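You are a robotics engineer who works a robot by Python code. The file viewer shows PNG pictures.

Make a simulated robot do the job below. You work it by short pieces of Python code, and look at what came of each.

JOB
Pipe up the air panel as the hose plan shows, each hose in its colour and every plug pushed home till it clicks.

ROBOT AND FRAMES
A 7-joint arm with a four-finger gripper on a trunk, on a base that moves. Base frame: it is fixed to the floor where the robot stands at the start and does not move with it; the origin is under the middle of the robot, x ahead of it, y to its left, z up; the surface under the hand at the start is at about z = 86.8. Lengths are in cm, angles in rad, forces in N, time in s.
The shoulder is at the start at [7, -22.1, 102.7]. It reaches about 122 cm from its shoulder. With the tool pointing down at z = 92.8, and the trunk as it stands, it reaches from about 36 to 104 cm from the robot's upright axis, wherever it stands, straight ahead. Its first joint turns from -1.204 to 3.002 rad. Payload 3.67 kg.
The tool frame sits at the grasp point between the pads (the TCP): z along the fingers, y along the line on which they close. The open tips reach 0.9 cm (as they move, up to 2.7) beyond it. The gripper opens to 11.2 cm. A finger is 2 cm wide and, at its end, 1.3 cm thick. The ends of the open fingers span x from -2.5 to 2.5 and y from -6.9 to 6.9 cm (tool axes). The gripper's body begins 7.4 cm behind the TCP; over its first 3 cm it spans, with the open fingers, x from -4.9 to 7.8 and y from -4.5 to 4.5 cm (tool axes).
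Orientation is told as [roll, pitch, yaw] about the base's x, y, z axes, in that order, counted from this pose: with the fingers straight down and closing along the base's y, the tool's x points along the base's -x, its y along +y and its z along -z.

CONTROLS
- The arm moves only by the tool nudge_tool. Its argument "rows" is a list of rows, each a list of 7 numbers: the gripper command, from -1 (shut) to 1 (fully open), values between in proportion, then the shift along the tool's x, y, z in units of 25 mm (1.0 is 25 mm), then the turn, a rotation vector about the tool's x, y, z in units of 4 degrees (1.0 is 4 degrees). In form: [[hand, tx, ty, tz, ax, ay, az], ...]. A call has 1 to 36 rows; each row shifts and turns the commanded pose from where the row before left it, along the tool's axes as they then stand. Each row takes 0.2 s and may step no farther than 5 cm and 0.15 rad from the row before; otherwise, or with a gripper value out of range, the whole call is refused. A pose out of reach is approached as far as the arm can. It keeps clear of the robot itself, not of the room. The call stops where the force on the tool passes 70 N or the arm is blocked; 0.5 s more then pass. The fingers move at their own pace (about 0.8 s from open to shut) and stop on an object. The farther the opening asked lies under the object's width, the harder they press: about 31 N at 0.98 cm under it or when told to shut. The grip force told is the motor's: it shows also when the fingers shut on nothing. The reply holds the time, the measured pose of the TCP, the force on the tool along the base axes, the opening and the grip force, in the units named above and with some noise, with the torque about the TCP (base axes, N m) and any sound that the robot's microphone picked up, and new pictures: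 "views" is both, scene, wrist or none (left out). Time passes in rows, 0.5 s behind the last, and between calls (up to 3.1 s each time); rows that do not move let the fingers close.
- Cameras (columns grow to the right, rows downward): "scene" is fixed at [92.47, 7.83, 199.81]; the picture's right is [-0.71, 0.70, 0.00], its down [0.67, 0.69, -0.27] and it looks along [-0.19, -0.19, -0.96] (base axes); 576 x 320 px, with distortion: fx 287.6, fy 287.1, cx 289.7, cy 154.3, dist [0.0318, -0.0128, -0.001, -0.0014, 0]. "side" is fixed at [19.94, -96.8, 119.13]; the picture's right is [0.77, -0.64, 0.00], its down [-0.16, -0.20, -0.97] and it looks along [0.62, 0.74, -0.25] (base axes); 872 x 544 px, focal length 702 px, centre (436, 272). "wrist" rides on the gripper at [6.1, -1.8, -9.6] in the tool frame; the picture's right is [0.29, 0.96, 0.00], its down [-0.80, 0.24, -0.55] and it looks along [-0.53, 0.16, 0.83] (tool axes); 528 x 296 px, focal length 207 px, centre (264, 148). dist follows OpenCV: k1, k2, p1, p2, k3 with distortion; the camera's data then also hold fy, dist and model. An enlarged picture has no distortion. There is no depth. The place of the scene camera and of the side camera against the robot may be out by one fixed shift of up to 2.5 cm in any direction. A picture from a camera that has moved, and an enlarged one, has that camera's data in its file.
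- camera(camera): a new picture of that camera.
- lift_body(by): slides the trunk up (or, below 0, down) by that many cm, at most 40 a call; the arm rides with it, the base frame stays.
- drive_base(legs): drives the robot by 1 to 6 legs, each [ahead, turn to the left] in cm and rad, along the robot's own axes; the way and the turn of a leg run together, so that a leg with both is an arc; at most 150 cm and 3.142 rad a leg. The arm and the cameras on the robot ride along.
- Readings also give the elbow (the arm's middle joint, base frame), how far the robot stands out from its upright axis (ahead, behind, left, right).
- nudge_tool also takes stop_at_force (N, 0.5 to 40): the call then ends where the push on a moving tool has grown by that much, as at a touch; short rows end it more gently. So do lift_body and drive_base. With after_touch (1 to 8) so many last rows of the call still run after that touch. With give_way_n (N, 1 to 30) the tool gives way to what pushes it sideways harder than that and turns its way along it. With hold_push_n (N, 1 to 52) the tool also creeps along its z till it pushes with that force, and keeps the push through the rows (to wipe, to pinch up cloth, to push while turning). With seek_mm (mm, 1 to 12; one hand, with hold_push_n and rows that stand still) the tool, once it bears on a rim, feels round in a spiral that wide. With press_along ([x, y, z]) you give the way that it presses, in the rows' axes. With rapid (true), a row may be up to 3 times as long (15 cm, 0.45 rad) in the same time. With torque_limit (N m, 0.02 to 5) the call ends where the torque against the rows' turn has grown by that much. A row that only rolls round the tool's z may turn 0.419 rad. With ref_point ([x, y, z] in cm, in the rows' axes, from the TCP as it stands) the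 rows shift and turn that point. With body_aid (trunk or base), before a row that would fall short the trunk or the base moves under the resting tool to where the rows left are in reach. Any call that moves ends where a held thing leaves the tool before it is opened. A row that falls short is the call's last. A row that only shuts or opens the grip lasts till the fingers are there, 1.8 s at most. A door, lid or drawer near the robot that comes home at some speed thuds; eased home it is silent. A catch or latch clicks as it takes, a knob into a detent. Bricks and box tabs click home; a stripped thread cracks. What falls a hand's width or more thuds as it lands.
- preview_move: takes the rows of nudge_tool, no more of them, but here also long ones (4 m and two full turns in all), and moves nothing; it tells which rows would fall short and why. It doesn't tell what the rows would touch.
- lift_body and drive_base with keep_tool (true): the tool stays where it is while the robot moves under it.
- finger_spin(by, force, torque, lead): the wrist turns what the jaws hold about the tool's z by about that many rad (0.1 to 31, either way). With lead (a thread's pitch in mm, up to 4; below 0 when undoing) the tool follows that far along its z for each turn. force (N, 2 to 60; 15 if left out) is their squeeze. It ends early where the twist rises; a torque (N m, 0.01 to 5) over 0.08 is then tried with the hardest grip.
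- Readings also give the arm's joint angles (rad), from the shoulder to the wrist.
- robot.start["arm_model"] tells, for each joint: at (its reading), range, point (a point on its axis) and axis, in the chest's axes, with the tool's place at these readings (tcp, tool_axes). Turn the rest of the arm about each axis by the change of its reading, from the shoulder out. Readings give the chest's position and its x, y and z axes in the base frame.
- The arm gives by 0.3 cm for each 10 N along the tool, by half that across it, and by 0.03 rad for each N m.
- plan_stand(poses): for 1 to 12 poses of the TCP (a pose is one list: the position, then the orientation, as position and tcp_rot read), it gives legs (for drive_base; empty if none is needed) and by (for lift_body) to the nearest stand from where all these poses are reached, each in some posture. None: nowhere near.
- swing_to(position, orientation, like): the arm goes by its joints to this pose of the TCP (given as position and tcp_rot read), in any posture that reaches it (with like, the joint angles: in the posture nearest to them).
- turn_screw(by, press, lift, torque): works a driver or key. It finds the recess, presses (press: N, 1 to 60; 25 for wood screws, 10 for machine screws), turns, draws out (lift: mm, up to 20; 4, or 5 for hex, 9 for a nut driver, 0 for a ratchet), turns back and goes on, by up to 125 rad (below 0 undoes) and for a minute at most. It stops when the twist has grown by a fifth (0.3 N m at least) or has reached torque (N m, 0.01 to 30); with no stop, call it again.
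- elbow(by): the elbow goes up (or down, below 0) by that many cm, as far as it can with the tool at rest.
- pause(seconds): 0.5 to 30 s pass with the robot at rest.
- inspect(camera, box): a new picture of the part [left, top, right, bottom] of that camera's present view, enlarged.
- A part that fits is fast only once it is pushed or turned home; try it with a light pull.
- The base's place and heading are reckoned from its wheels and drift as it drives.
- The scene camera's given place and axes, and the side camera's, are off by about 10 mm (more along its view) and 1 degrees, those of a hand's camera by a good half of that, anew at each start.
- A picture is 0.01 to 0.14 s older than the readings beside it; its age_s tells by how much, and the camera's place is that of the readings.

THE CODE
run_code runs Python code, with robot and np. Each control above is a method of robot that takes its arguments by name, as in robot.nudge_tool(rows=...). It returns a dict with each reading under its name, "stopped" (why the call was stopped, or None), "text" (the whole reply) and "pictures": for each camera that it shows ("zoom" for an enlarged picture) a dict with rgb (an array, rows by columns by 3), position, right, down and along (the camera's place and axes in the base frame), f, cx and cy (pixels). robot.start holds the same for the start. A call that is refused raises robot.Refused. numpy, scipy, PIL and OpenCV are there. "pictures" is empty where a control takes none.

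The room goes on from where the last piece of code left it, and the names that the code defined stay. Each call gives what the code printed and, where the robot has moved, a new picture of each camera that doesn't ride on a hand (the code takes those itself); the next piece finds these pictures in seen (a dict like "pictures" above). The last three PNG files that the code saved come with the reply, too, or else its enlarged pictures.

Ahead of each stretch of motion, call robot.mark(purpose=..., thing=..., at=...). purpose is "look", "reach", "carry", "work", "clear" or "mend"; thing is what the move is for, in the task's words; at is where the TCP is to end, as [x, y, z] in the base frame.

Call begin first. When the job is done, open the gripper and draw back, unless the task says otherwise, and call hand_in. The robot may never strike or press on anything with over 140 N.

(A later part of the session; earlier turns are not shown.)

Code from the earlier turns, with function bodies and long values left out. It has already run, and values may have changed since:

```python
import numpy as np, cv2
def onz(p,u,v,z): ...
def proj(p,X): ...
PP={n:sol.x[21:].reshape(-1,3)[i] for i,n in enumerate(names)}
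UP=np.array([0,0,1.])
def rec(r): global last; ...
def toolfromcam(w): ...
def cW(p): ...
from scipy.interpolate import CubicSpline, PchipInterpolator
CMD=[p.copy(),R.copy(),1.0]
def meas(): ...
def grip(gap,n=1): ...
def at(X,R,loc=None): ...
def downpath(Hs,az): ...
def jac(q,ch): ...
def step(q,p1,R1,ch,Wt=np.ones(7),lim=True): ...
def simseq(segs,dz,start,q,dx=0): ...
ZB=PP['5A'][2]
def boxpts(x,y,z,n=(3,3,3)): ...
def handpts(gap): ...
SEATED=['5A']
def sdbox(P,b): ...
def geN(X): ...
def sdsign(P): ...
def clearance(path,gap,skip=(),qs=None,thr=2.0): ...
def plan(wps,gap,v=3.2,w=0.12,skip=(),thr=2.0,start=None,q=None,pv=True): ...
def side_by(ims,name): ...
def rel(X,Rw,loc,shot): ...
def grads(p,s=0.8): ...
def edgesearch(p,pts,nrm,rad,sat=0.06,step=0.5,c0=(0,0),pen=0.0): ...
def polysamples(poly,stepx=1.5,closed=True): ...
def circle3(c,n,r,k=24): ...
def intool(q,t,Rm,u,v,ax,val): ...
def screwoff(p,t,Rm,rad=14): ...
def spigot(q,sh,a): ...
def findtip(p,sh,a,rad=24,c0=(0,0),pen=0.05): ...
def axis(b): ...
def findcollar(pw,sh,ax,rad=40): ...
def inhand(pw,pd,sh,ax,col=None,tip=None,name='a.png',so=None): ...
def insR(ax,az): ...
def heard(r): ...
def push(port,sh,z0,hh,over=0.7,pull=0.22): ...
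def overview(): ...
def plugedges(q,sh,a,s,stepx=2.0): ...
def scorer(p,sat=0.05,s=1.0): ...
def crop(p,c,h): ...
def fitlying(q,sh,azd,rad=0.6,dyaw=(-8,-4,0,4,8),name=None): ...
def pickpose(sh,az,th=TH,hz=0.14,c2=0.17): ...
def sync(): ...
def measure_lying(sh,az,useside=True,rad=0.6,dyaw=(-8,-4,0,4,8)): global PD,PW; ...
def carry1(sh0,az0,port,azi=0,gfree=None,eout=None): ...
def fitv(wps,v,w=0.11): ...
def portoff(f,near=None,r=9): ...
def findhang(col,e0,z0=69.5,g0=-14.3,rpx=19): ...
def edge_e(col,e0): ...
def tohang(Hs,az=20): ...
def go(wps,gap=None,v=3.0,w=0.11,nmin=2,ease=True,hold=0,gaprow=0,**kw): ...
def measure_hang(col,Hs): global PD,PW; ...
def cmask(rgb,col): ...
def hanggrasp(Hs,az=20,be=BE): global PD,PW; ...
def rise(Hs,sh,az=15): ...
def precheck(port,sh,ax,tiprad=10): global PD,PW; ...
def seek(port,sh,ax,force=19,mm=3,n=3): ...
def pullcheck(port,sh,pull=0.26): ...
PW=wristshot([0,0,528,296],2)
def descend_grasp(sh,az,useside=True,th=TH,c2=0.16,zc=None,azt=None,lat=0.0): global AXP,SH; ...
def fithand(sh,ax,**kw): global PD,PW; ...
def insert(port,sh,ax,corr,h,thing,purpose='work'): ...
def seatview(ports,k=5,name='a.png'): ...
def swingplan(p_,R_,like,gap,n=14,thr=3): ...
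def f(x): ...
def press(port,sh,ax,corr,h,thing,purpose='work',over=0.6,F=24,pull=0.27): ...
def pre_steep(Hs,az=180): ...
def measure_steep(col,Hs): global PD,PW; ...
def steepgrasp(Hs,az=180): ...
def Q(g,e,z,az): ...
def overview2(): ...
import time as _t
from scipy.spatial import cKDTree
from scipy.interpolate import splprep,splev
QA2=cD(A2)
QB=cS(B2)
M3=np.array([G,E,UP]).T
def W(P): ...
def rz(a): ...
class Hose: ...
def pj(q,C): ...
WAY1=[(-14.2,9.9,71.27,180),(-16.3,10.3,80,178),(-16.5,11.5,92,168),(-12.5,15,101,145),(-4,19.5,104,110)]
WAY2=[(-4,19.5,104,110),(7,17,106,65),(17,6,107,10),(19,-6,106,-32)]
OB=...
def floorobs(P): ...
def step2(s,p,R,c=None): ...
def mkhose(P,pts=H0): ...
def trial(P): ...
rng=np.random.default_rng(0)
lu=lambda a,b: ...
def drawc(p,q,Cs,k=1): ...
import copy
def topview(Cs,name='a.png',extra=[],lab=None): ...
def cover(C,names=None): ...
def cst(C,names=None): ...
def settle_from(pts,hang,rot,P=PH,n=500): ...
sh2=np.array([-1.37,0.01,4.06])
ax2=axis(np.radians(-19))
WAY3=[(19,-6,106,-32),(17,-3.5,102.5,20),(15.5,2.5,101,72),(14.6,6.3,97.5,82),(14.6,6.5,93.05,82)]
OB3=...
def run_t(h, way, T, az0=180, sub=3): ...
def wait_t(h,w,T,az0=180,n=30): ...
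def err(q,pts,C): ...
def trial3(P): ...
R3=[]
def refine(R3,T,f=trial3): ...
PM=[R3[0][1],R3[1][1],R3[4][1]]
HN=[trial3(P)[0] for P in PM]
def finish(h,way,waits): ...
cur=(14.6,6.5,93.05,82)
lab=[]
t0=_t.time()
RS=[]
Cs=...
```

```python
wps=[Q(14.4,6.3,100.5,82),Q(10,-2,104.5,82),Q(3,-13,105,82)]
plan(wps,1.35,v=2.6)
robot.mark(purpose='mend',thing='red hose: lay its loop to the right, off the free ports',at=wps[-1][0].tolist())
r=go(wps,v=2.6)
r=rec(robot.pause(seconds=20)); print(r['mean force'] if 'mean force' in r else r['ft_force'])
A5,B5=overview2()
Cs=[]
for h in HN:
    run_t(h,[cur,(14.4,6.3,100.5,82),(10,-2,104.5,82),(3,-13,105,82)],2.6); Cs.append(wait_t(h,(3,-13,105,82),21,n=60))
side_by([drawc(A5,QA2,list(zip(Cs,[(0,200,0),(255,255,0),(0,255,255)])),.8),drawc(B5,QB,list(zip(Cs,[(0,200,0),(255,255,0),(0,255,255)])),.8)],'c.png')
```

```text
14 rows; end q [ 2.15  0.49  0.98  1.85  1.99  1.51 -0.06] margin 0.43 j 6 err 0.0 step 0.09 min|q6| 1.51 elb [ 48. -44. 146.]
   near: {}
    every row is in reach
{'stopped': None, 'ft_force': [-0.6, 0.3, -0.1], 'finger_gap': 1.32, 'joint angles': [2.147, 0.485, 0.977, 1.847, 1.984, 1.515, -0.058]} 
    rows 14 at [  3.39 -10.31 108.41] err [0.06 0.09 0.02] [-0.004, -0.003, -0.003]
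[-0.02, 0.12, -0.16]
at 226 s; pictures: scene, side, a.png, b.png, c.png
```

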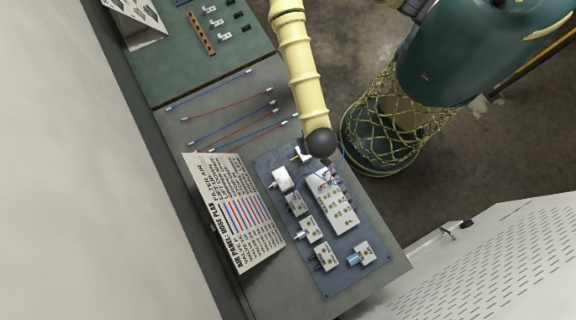

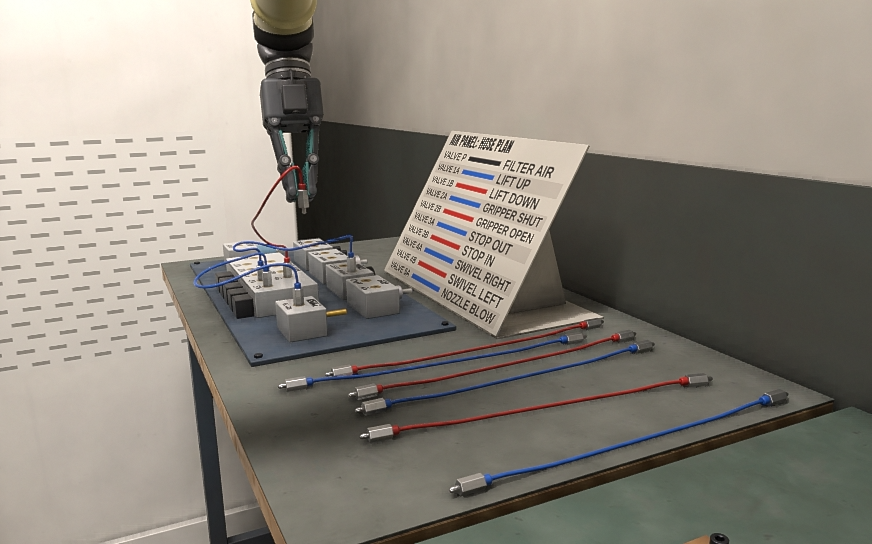

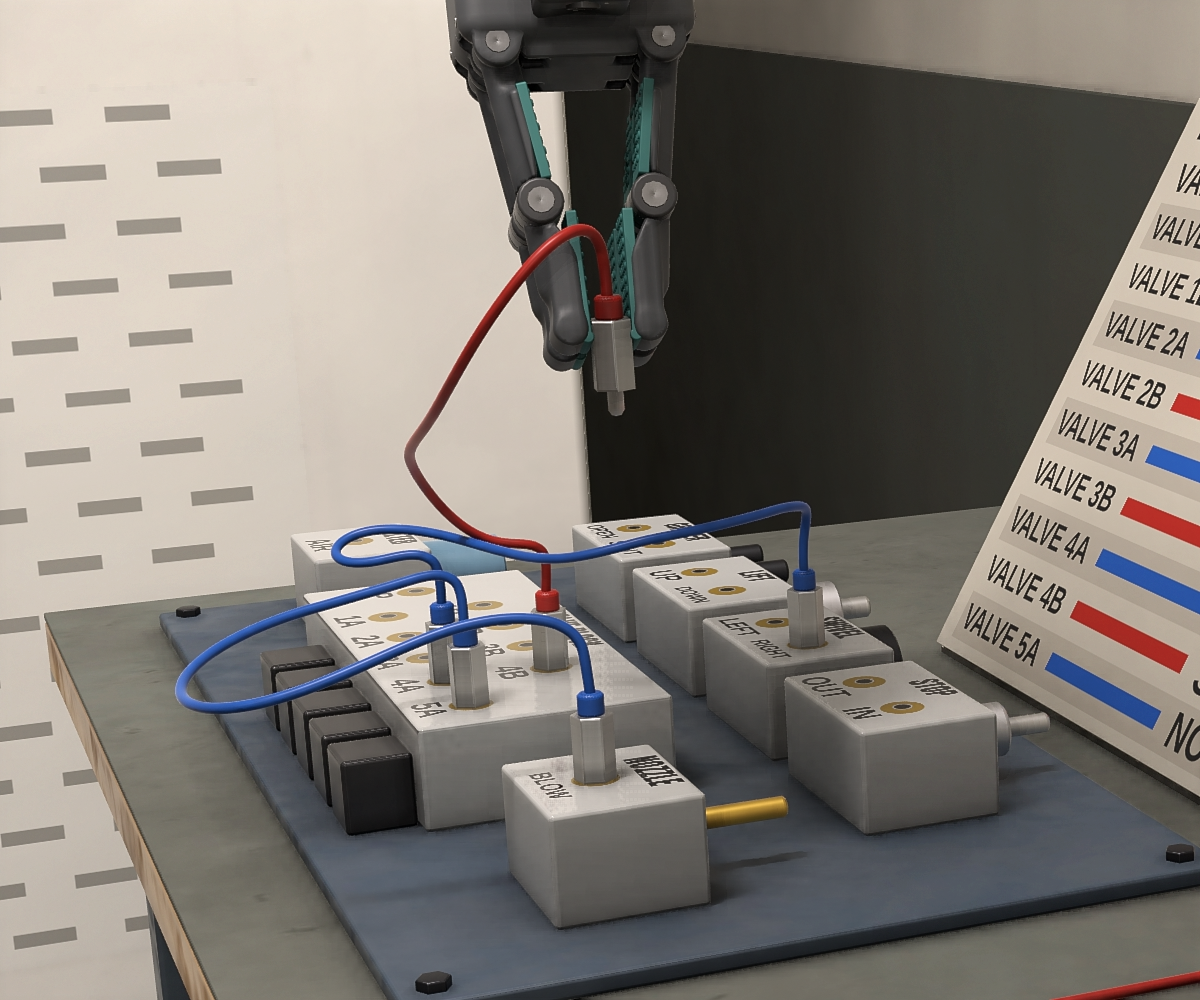

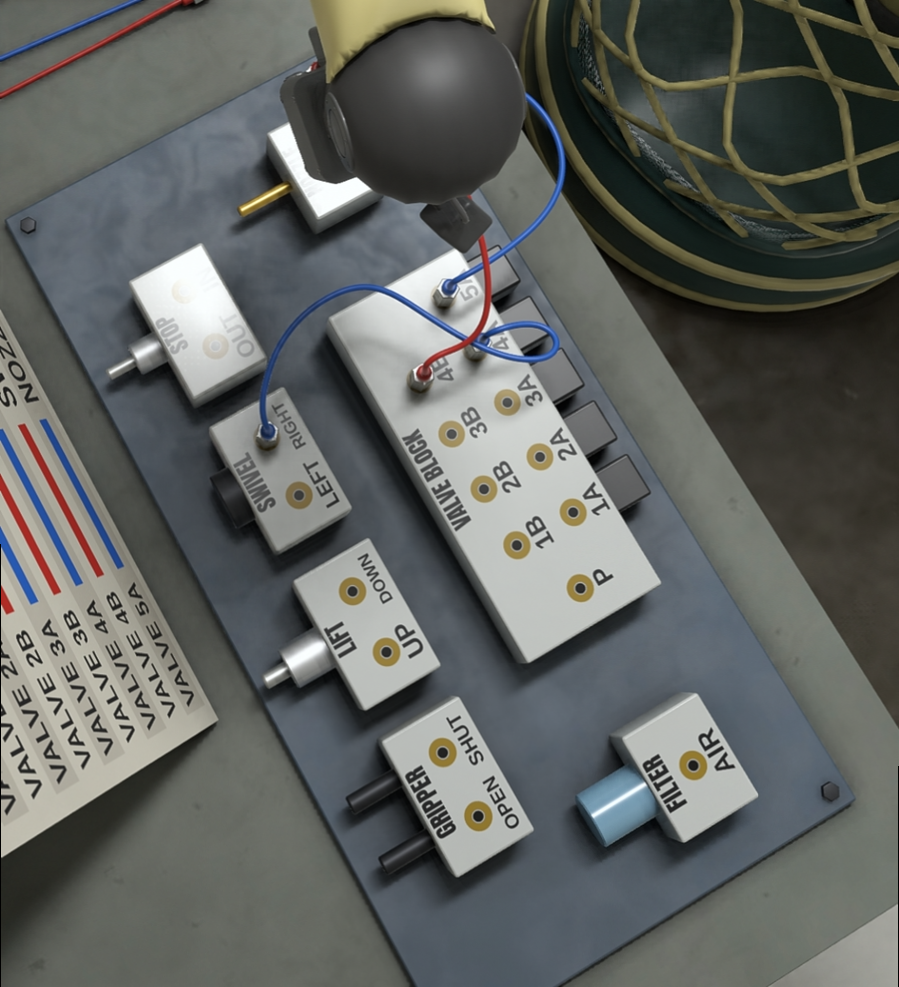

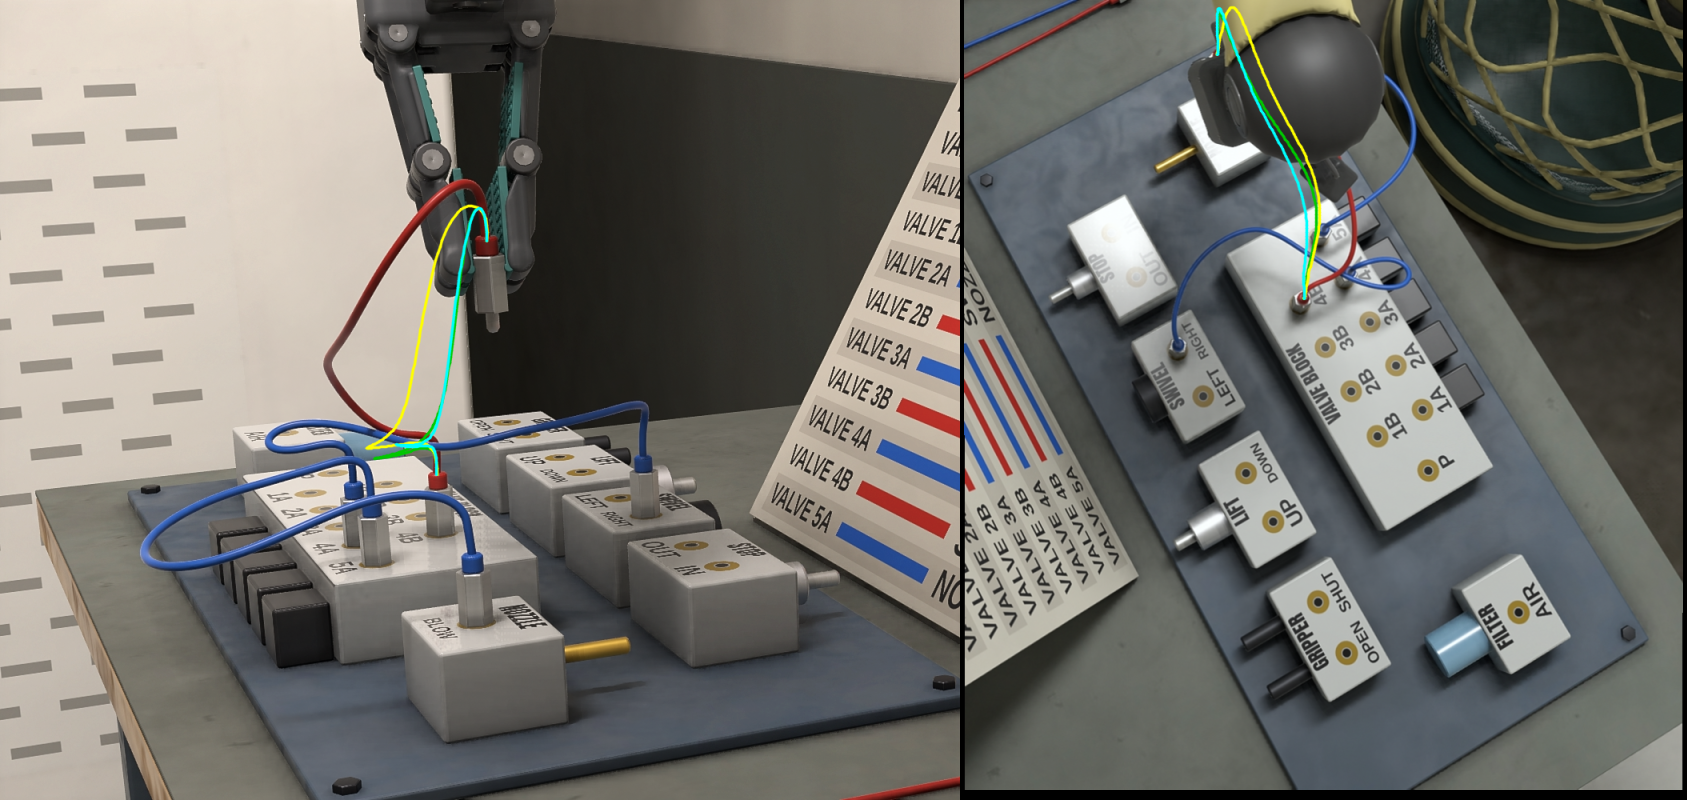

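```python
def dense(pts,n=300):
    tck,_=splprep(np.array(pts,float).T,s=0,k=2); return np.array(splev(np.linspace(0,1,n),tck)).T
def attract(views,kap=25):
    Ts=[(q,dense(pts),lim) for q,pts,lim in views]; Ts=[(q,D_,cKDTree(D_),lim) for q,D_,lim in Ts]
    def f(P):
        F=floorobs(P)
        for q,D_,T,lim in Ts:
            u=pj(q,P); d,i=T.query(u); s=((W(P)-q['position'])@q['along'])/q['f']; dv=(D_[i]-u)*s[:,None]
            f3=(np.outer(dv[:,0],q['right'])+np.outer(dv[:,1],q['down']))@M3; ok=(np.arange(len(P))<lim)
            F+=kap*np.clip(f3,-1.5,1.5)*ok[:,None]
        return F
    return f
V5=[(QA2,[(546,590),(545,555),(530,545),(490,537),(455,520),(425,488),(408,455),(425,420),(460,365),(500,300),(540,250),(575,230),(598,240),(607,270),(608,295)],99),(QB,[(424,372),(435,357),(470,340),(487,310),(488,270),(482,238)],7)]
HM=[]
for P in PM:
    h=trial3(P)[0]; run_t(h,[cur,(14.4,6.3,100.5,82),(10,-2,104.5,82),(3,-13,105,82)],2.6)
    c0=h.c0; h.c0=3000; h.obs=attract(V5); C=wait_t(h,(3,-13,105,82),21,n=900); h.obs=floorobs; h.c0=c0; HM.append(h)
    print([round(err(q,pts,C),2) for q,pts,_ in V5])
    C2=wait_t(copy.deepcopy(h),(3,-13,105,82),0.1,n=100); print('  free',[round(err(q,pts,C2),2) for q,pts,_ in V5])
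now=(3,-13,105,82)
Cs=[];lab=[]
for az in(60,82,105,130):
    for mid in [(12,-8,103),(14,0,102)]:
        way=[now,mid+(az,),(14.6,5,100.5,az),(14.6,6.5,96,az),(14.6,6.5,91.05,az)]
        C_=[finish(h,way,[0,0,0,0]) for h in HM]; print(az,mid,[round(min(cover(C).values()),1) for C in C_],[float(round(C[:,1].mean(),1)) for C in C_],[round(C[:,2].max()) for C in C_])
    Cs.append(C_[0]); lab.append(az)
topview(Cs,lab=lab,extra=[C])
```

```text
[np.float64(1.68), np.float64(0.35)]
  free [np.float64(1.22), np.float64(1.34)]
[np.float64(1.69), np.float64(0.55)]
  free [np.float64(1.18), np.float64(1.39)]
[np.float64(0.46), np.float64(0.27)]
  free [np.float64(1.18), np.float64(1.27)]
60 (12, -8, 103) [3.2, 4.0, 0.4] [3.3, 1.3, 7.8] [101, 99, 97]
60 (14, 0, 102) [2.8, 4.0, 0.4] [3.5, 1.4, 7.8] [101, 99, 97]
82 (12, -8, 103) [3.5, 4.0, 2.6] [3.4, 1.6, 4.4] [101, 100, 104]
82 (14, 0, 102) [3.2, 4.0, 0.4] [3.5, 1.6, 6.2] [101, 100, 101]
105 (12, -8, 103) [3.9, 4.0, 2.0] [3.3, 1.9, 0.5] [101, 100, 100]
105 (14, 0, 102) [3.6, 4.0, 2.3] [3.5, 2.0, 0.6] [101, 101, 101]
130 (12, -8, 103) [4.0, 4.0, 1.5] [3.3, 2.3, 0.5] [101, 101, 100]
130 (14, 0, 102) [3.5, 4.0, 1.7] [3.7, 2.5, 0.7] [101, 101, 100]
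at 226 s; pictures: a.png
```

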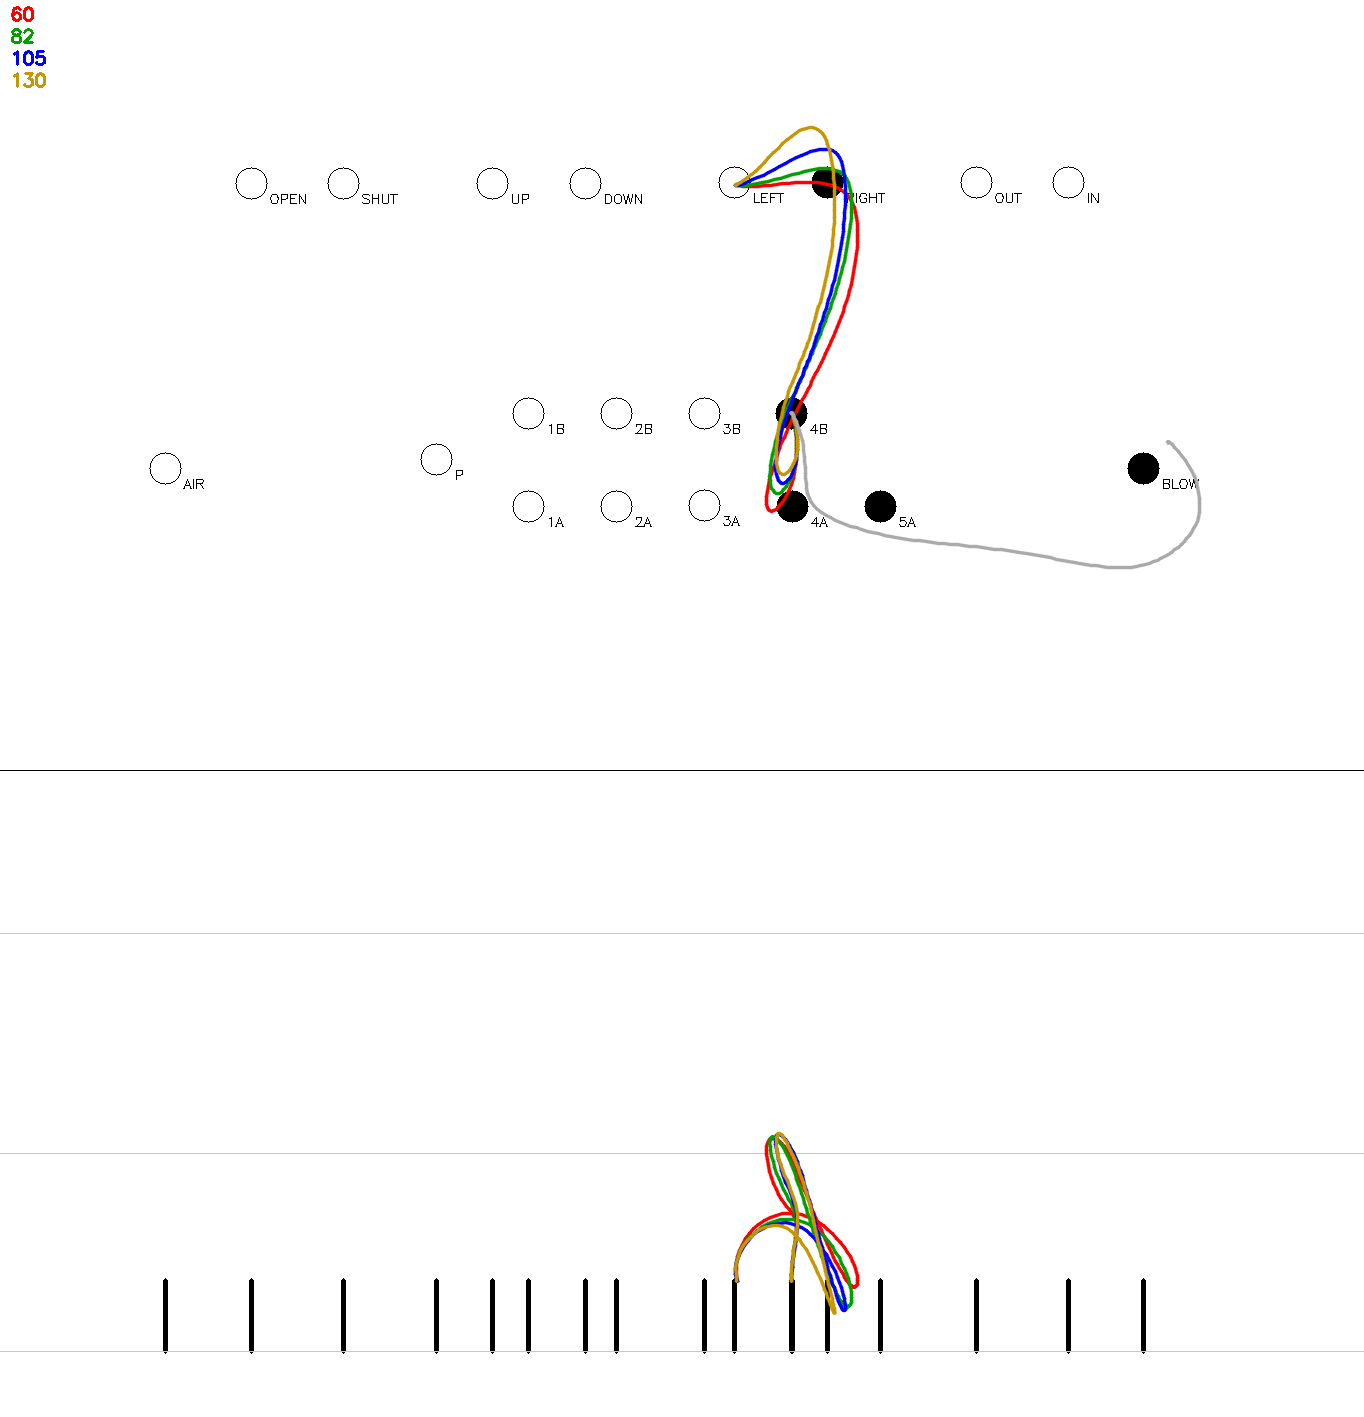

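```python
wps=[Q(12,-8,103,97),Q(14.6,3.5,101,100),Q(14.6,6.4,97.5,100),at(PP['LEFT']+[0,0,2],insR(ax2,100),sh2)]
plan(wps,1.35,v=2.2)
robot.mark(purpose='carry',thing='red hose, second plug to SWIVEL LEFT',at=wps[-1][0].tolist())
r=go(wps,v=2.2)
A6,B6=overview2()
```

```text
17 rows; end q [ 1.86  0.1   1.01  1.31  1.87  1.46 -0.44] margin 0.48 j 6 err 0.0 step 0.07 min|q6| 1.46 elb [ 57. -25. 135.]
   near: {}
    every row is in reach
{'stopped': None, 'ft_force': [0.3, 0.8, 0.8], 'finger_gap': 1.32, 'joint angles': [1.861, 0.096, 1.0, 1.297, 1.873, 1.464, -0.438]} 
    rows 17 at [14.47  9.13 96.56] err [ 0.23 -0.12  0.12] [-0.01, -0.002, -0.004]
at 230 s; pictures: scene, side, a.png, b.png
```

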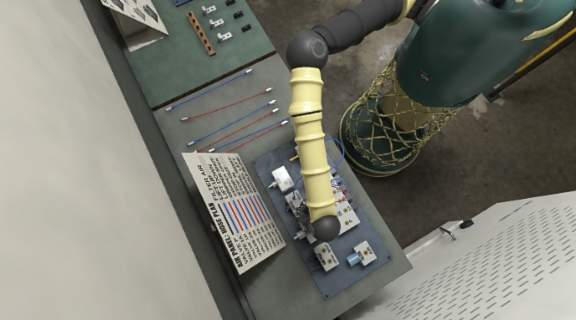

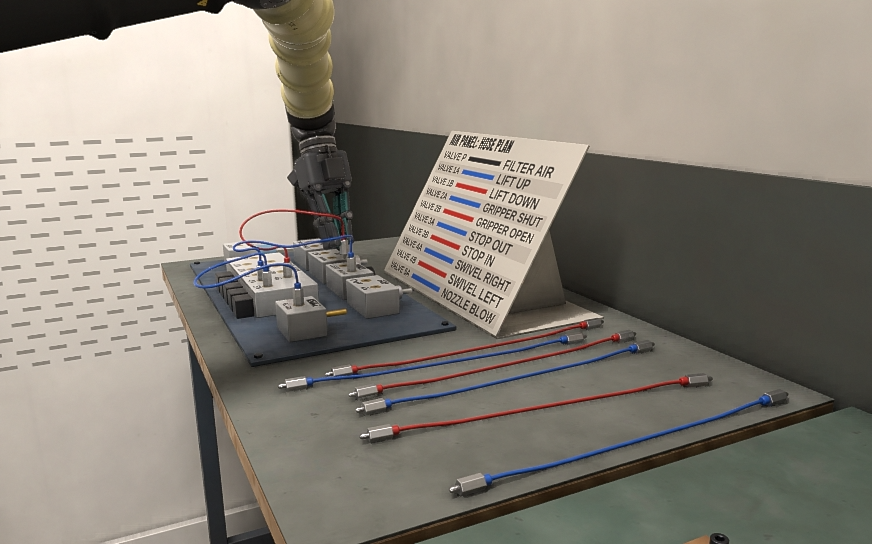

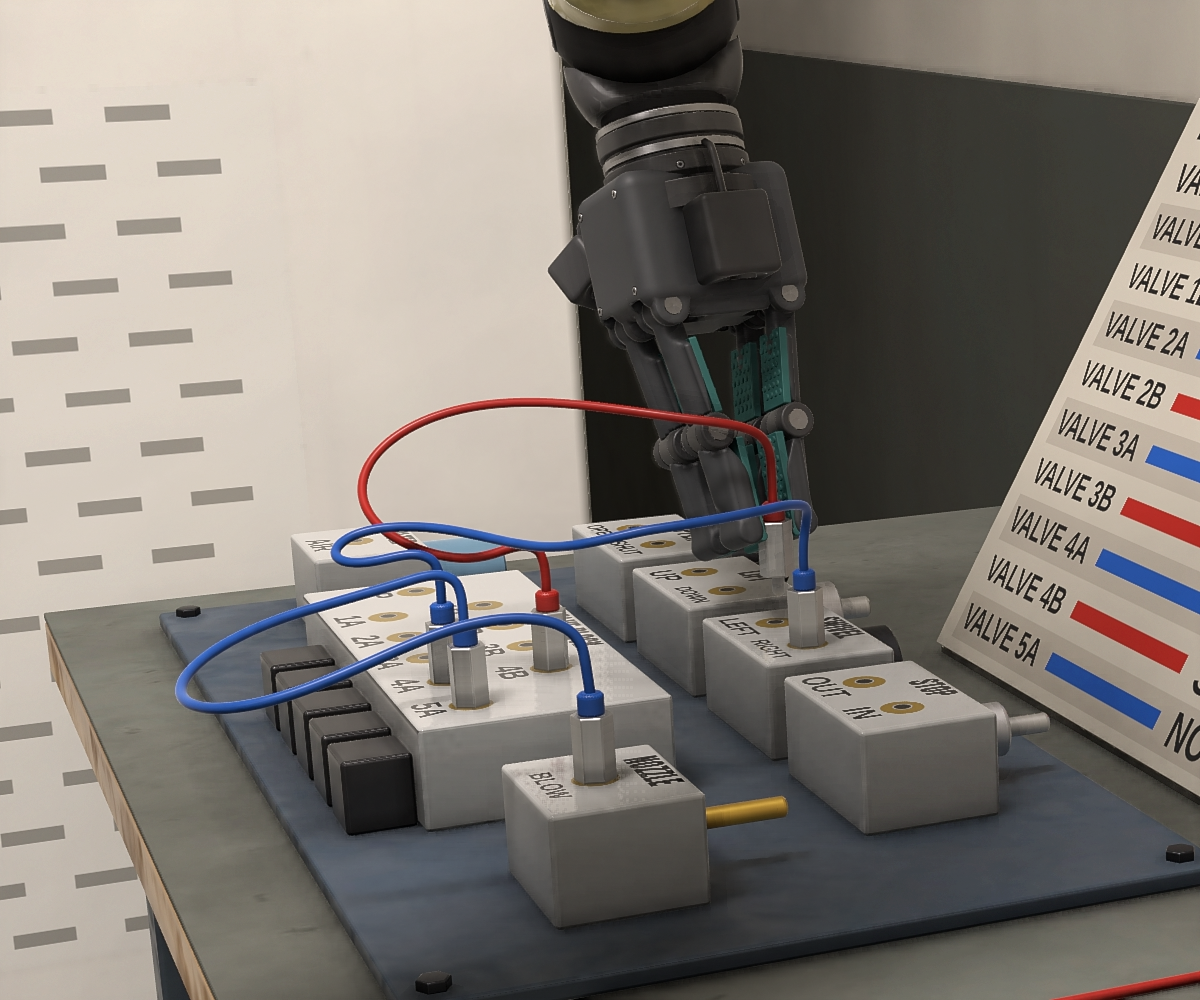

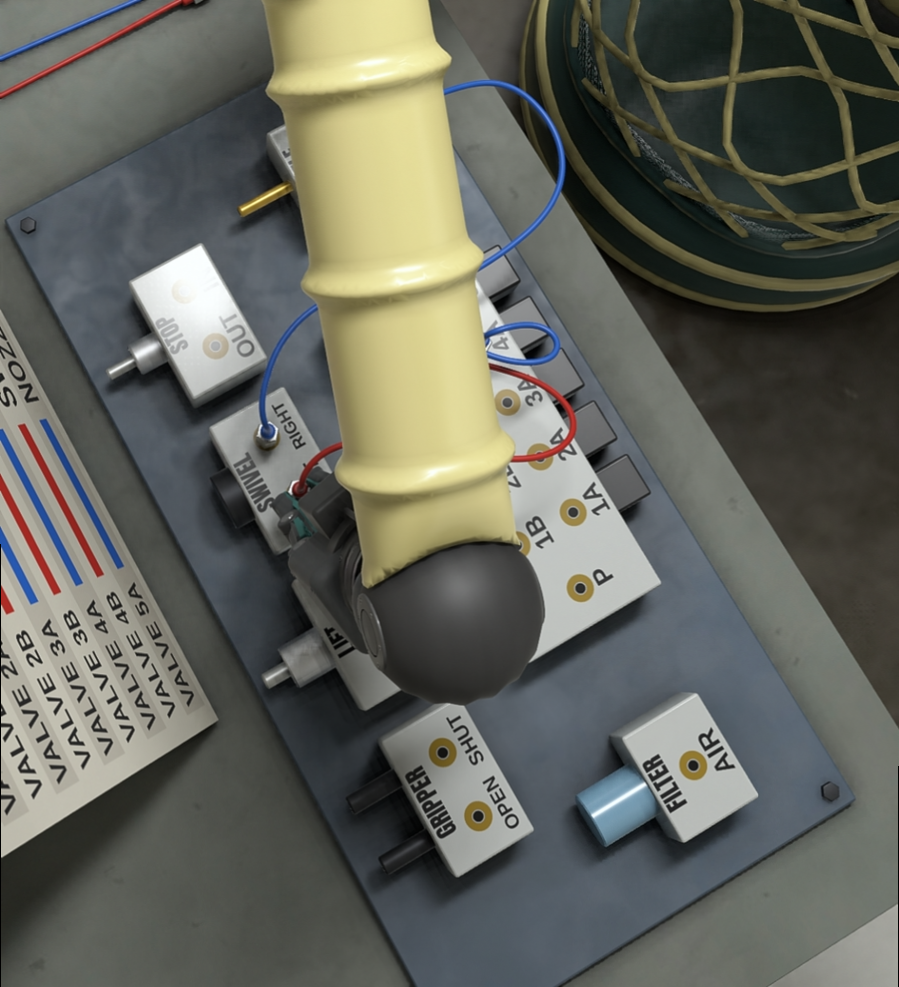

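```python
corr,hh,cw=precheck('LEFT',sh2,ax2)
```

```text
ports seen {'3B': [0.08, -0.09]}
wrist: tip-port [ 0.14 -0.06] tilt [ 0.14 -0.56] screw [-1.  1.] 0.8
side: lateral 0.29 (wrist says 0.15 ) n [ 0.85 -0.53] shoulder height 1.94 (arm says 2.11 ) score 0.48
correction [-0.21  0.11]
at 230 s; pictures: b.png, a.png
```

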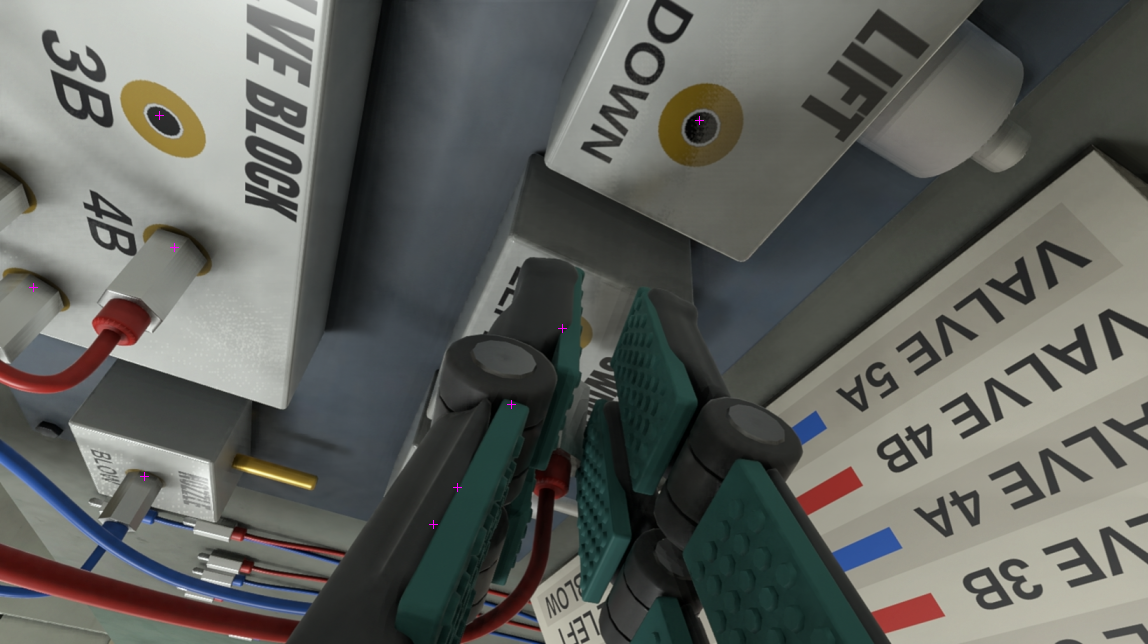

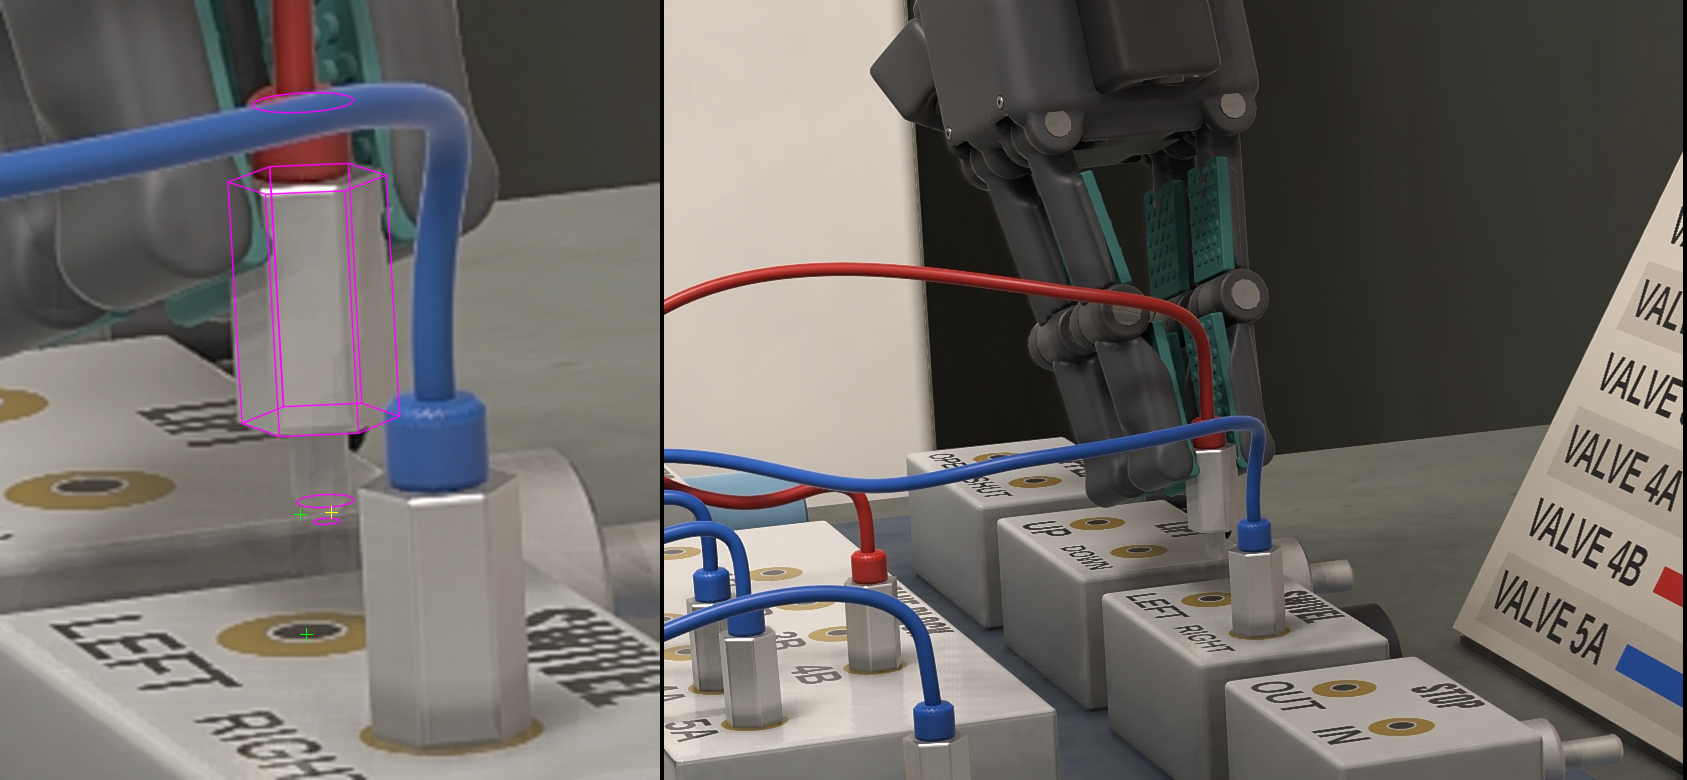

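```python
q=cW(PW); t,Rm=toolfromcam(PW)
def holecenter(p,u,r=45):
    im=p['rgb']; x0,y0=int(u[0]-r),int(u[1]-r); c=im[y0:y0+2*r,x0:x0+2*r].astype(float)
    gold=(c[...,0]-c[...,2]>45)&(c[...,1]-c[...,2]>25)
    from scipy.ndimage import binary_fill_holes,label,center_of_mass,binary_closing
    g=binary_closing(gold,iterations=2); hole=binary_fill_holes(g)&~g; lab,n=label(hole)
    if n==0: return None
    i=1+np.argmax([(lab==k).sum() for k in range(1,n+1)]); cy,cx=center_of_mass(lab==i); return np.array([x0+cx+.5,y0+cy+.5])
for n in('DOWN','3B'):
    c=holecenter(PW,proj(q,PP[n]),70)
    for dz in(0,0.1): print(n,c,dz,(onz(q,*c,ZB-dz)-PP[n])[:2])
print('tip-port',(t+Rm@(sh2+.75*ax2)-PP['LEFT']))
```

```text
Traceback (most recent call last):
  File "code123", line 11, in <module>
    for dz in(0,0.1): print(n,c,dz,(onz(q,*c,ZB-dz)-PP[n])[:2])
                                    ~~~^^^^^^^^^^^^
TypeError: Value after * must be an iterable, not NoneType
at 230 s; pictures: none, as the robot has not moved
```

```python
for n,c in(('DOWN',np.array([701.5,128.3])/.7),('3B',np.array([164.3,121])/.7)):
    for dz in(0,0.1): print(n,dz,(onz(q,*c,ZB-dz)-PP[n])[:2])
print('tip-port',(t+Rm@(sh2+.75*ax2)-PP['LEFT']))
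```

```text
DOWN 0 [ 0.11 -0.15]
DOWN 0.1 [ 0.13 -0.19]
3B 0 [ 0.07 -0.11]
3B 0.1 [-0.01 -0.18]
tip-port [ 0.23 -0.16  1.39]
at 230 s; pictures: none, as the robot has not moved
```

```python
ok=press('LEFT',sh2,ax2,np.array([-0.15,0.02]),2.12,'red hose plug into SWIVEL LEFT'); print(ok)
seatview(['LEFT','RIGHT'],name='c.png'); A6,B6=overview2()
```

```text
{'stopped': None, 'ft_force': [1.7, 2.1, 14.5], 'finger_gap': 1.32} heard: snap shoulder [ 0.01 -0.04 -0.04] tilt [ 0.2 -0.9]
{'stopped': None, 'ft_force': [1.7, 1.9, -3.3], 'finger_gap': 1.32, 'joint angles': [1.84, 0.098, 0.993, 1.3, 1.862, 1.44, -0.431]} 
    rows 4 at [14.14  9.12 94.44] err [ 0.06 -0.07 -0.07] [-0.001, -0.0, -0.001]
pull [2.09, 1.48, -2.87] rose by 0.08 
False
at 233 s; pictures: scene, side, c.png, a.png, b.png
```

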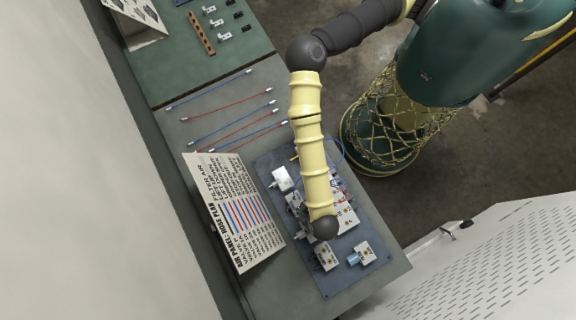

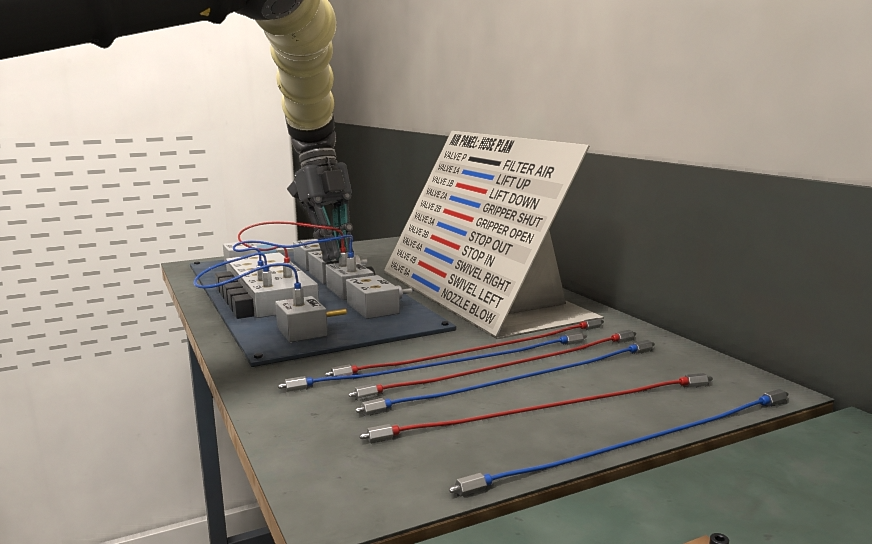

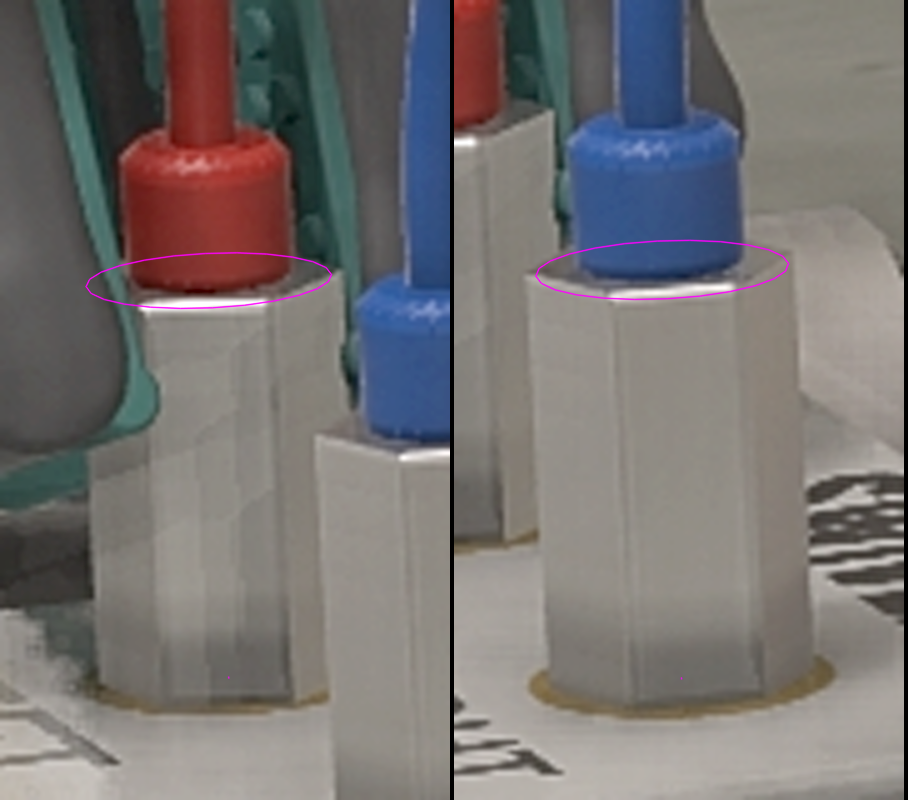

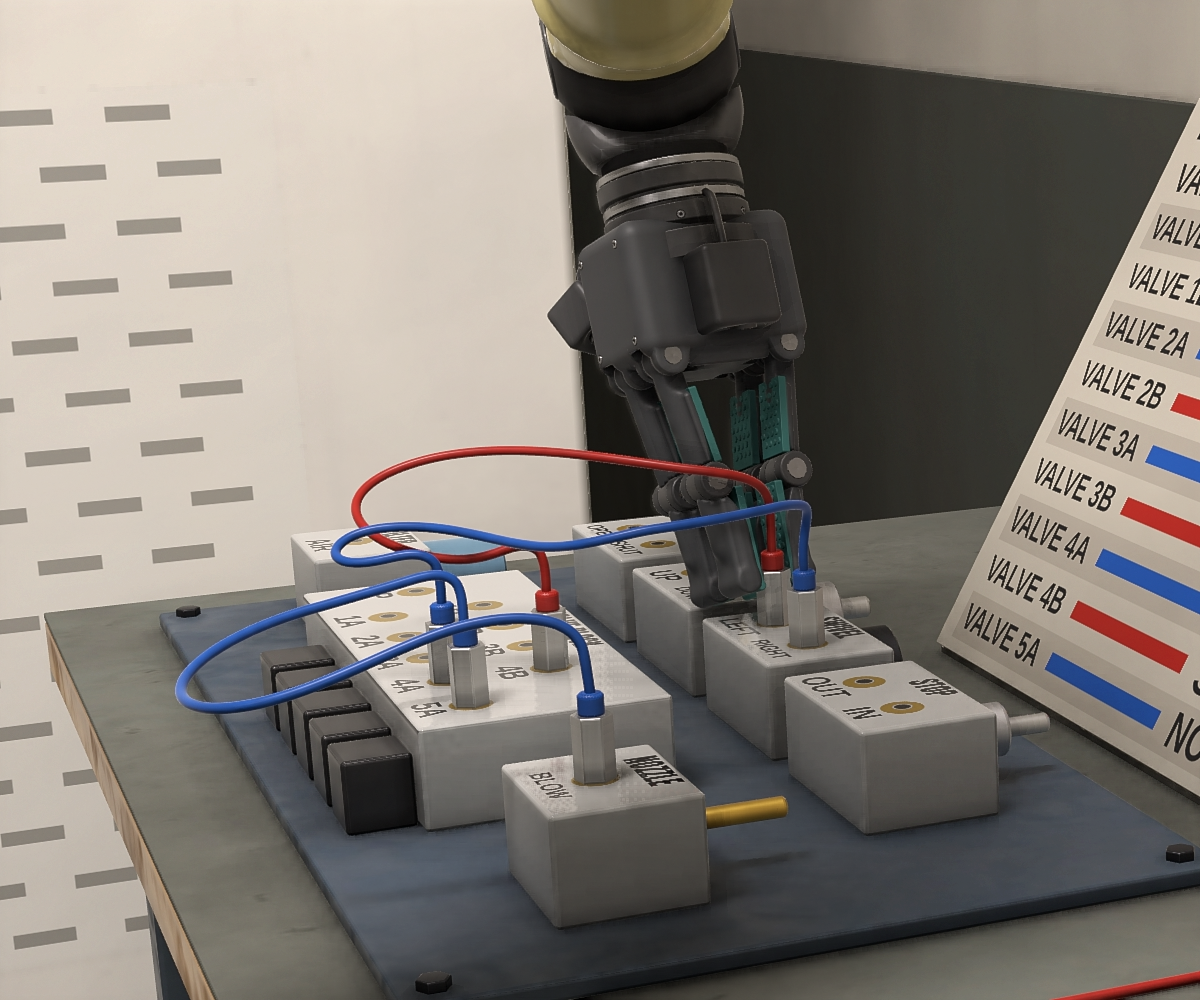

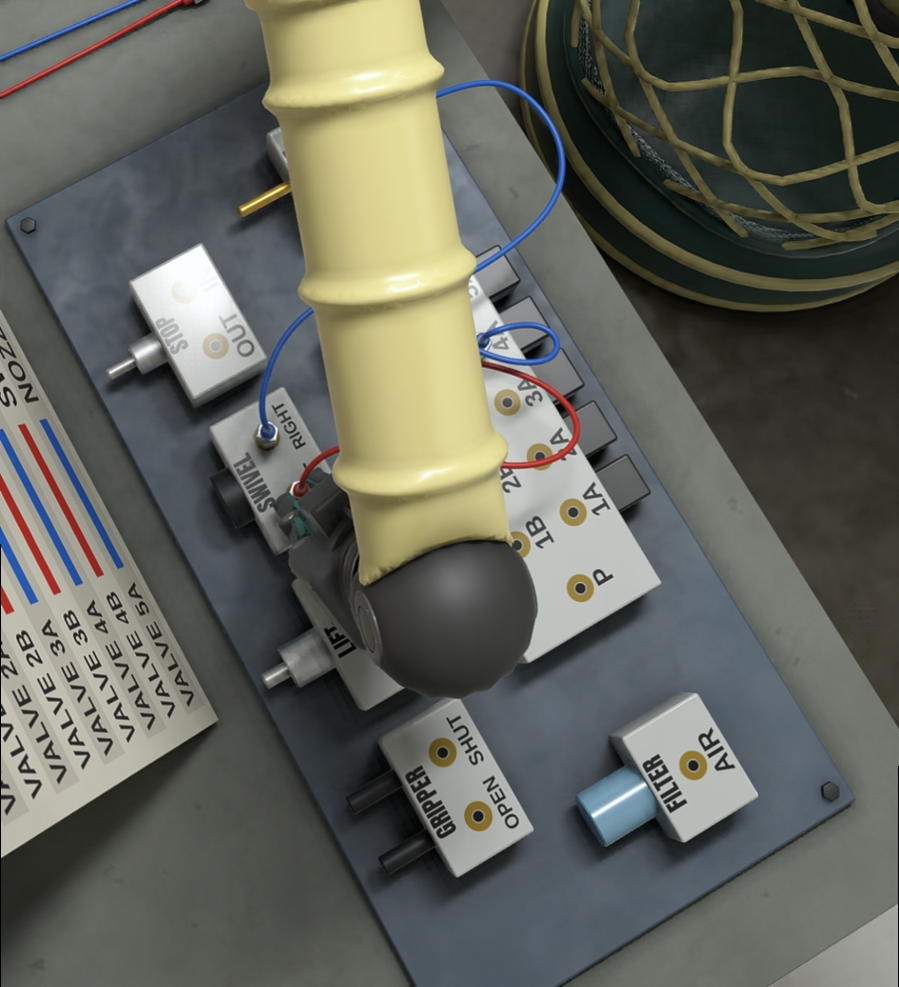

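```python
SEATED.append('LEFT')
def release(thing,up=11,side=0.0,F=None):
    t,Rm=meas(); h=Rm[:,0].copy(); h[2]=0; h/=np.linalg.norm(h)
    end=t+up*UP+(0.36*up+side)*h
    robot.mark(purpose='clear',thing=thing,at=end.tolist())
    grip(2.4); sync()
    return [(t+2.5*UP+(1.0+side)*h,CMD[1].copy()),(end,CMD[1].copy())]
wps=release('red hose plug in SWIVEL LEFT',up=12)
r=go(wps,v=2.2)
A7,B7=overview2()
```

```text
{'stopped': None, 'time_s': 233.7, 'ft_force': [-0.2, -0.3, -0.3], 'wrist_torque': [-0.02, 0.0, -0.01], 'finger_gap': 2.39, 'gripper_force': 0.1, 'joint angles': [1.841, 0.099, 0.993, 1.302, 1.862, 1.442, -0.431], 'elbow': [57.67, -24.46, 134.18]}
    mean force: [0.94, 0.51, -1.04] | joints allow a turn about the tool's z of: [3.84, -2.443]
{'stopped': None, 'ft_force': [0.5, -0.4, -1.3], 'finger_gap': 2.39, 'joint angles': [1.941, 0.045, 1.072, 1.223, 1.946, 1.578, -0.473]} 
    rows 8 at [ 13.44  13.5  106.52] err [0.07 0.11 0.08] [-0.001, 0.002, 0.003]
at 236 s; pictures: scene, side, a.png, b.png
```

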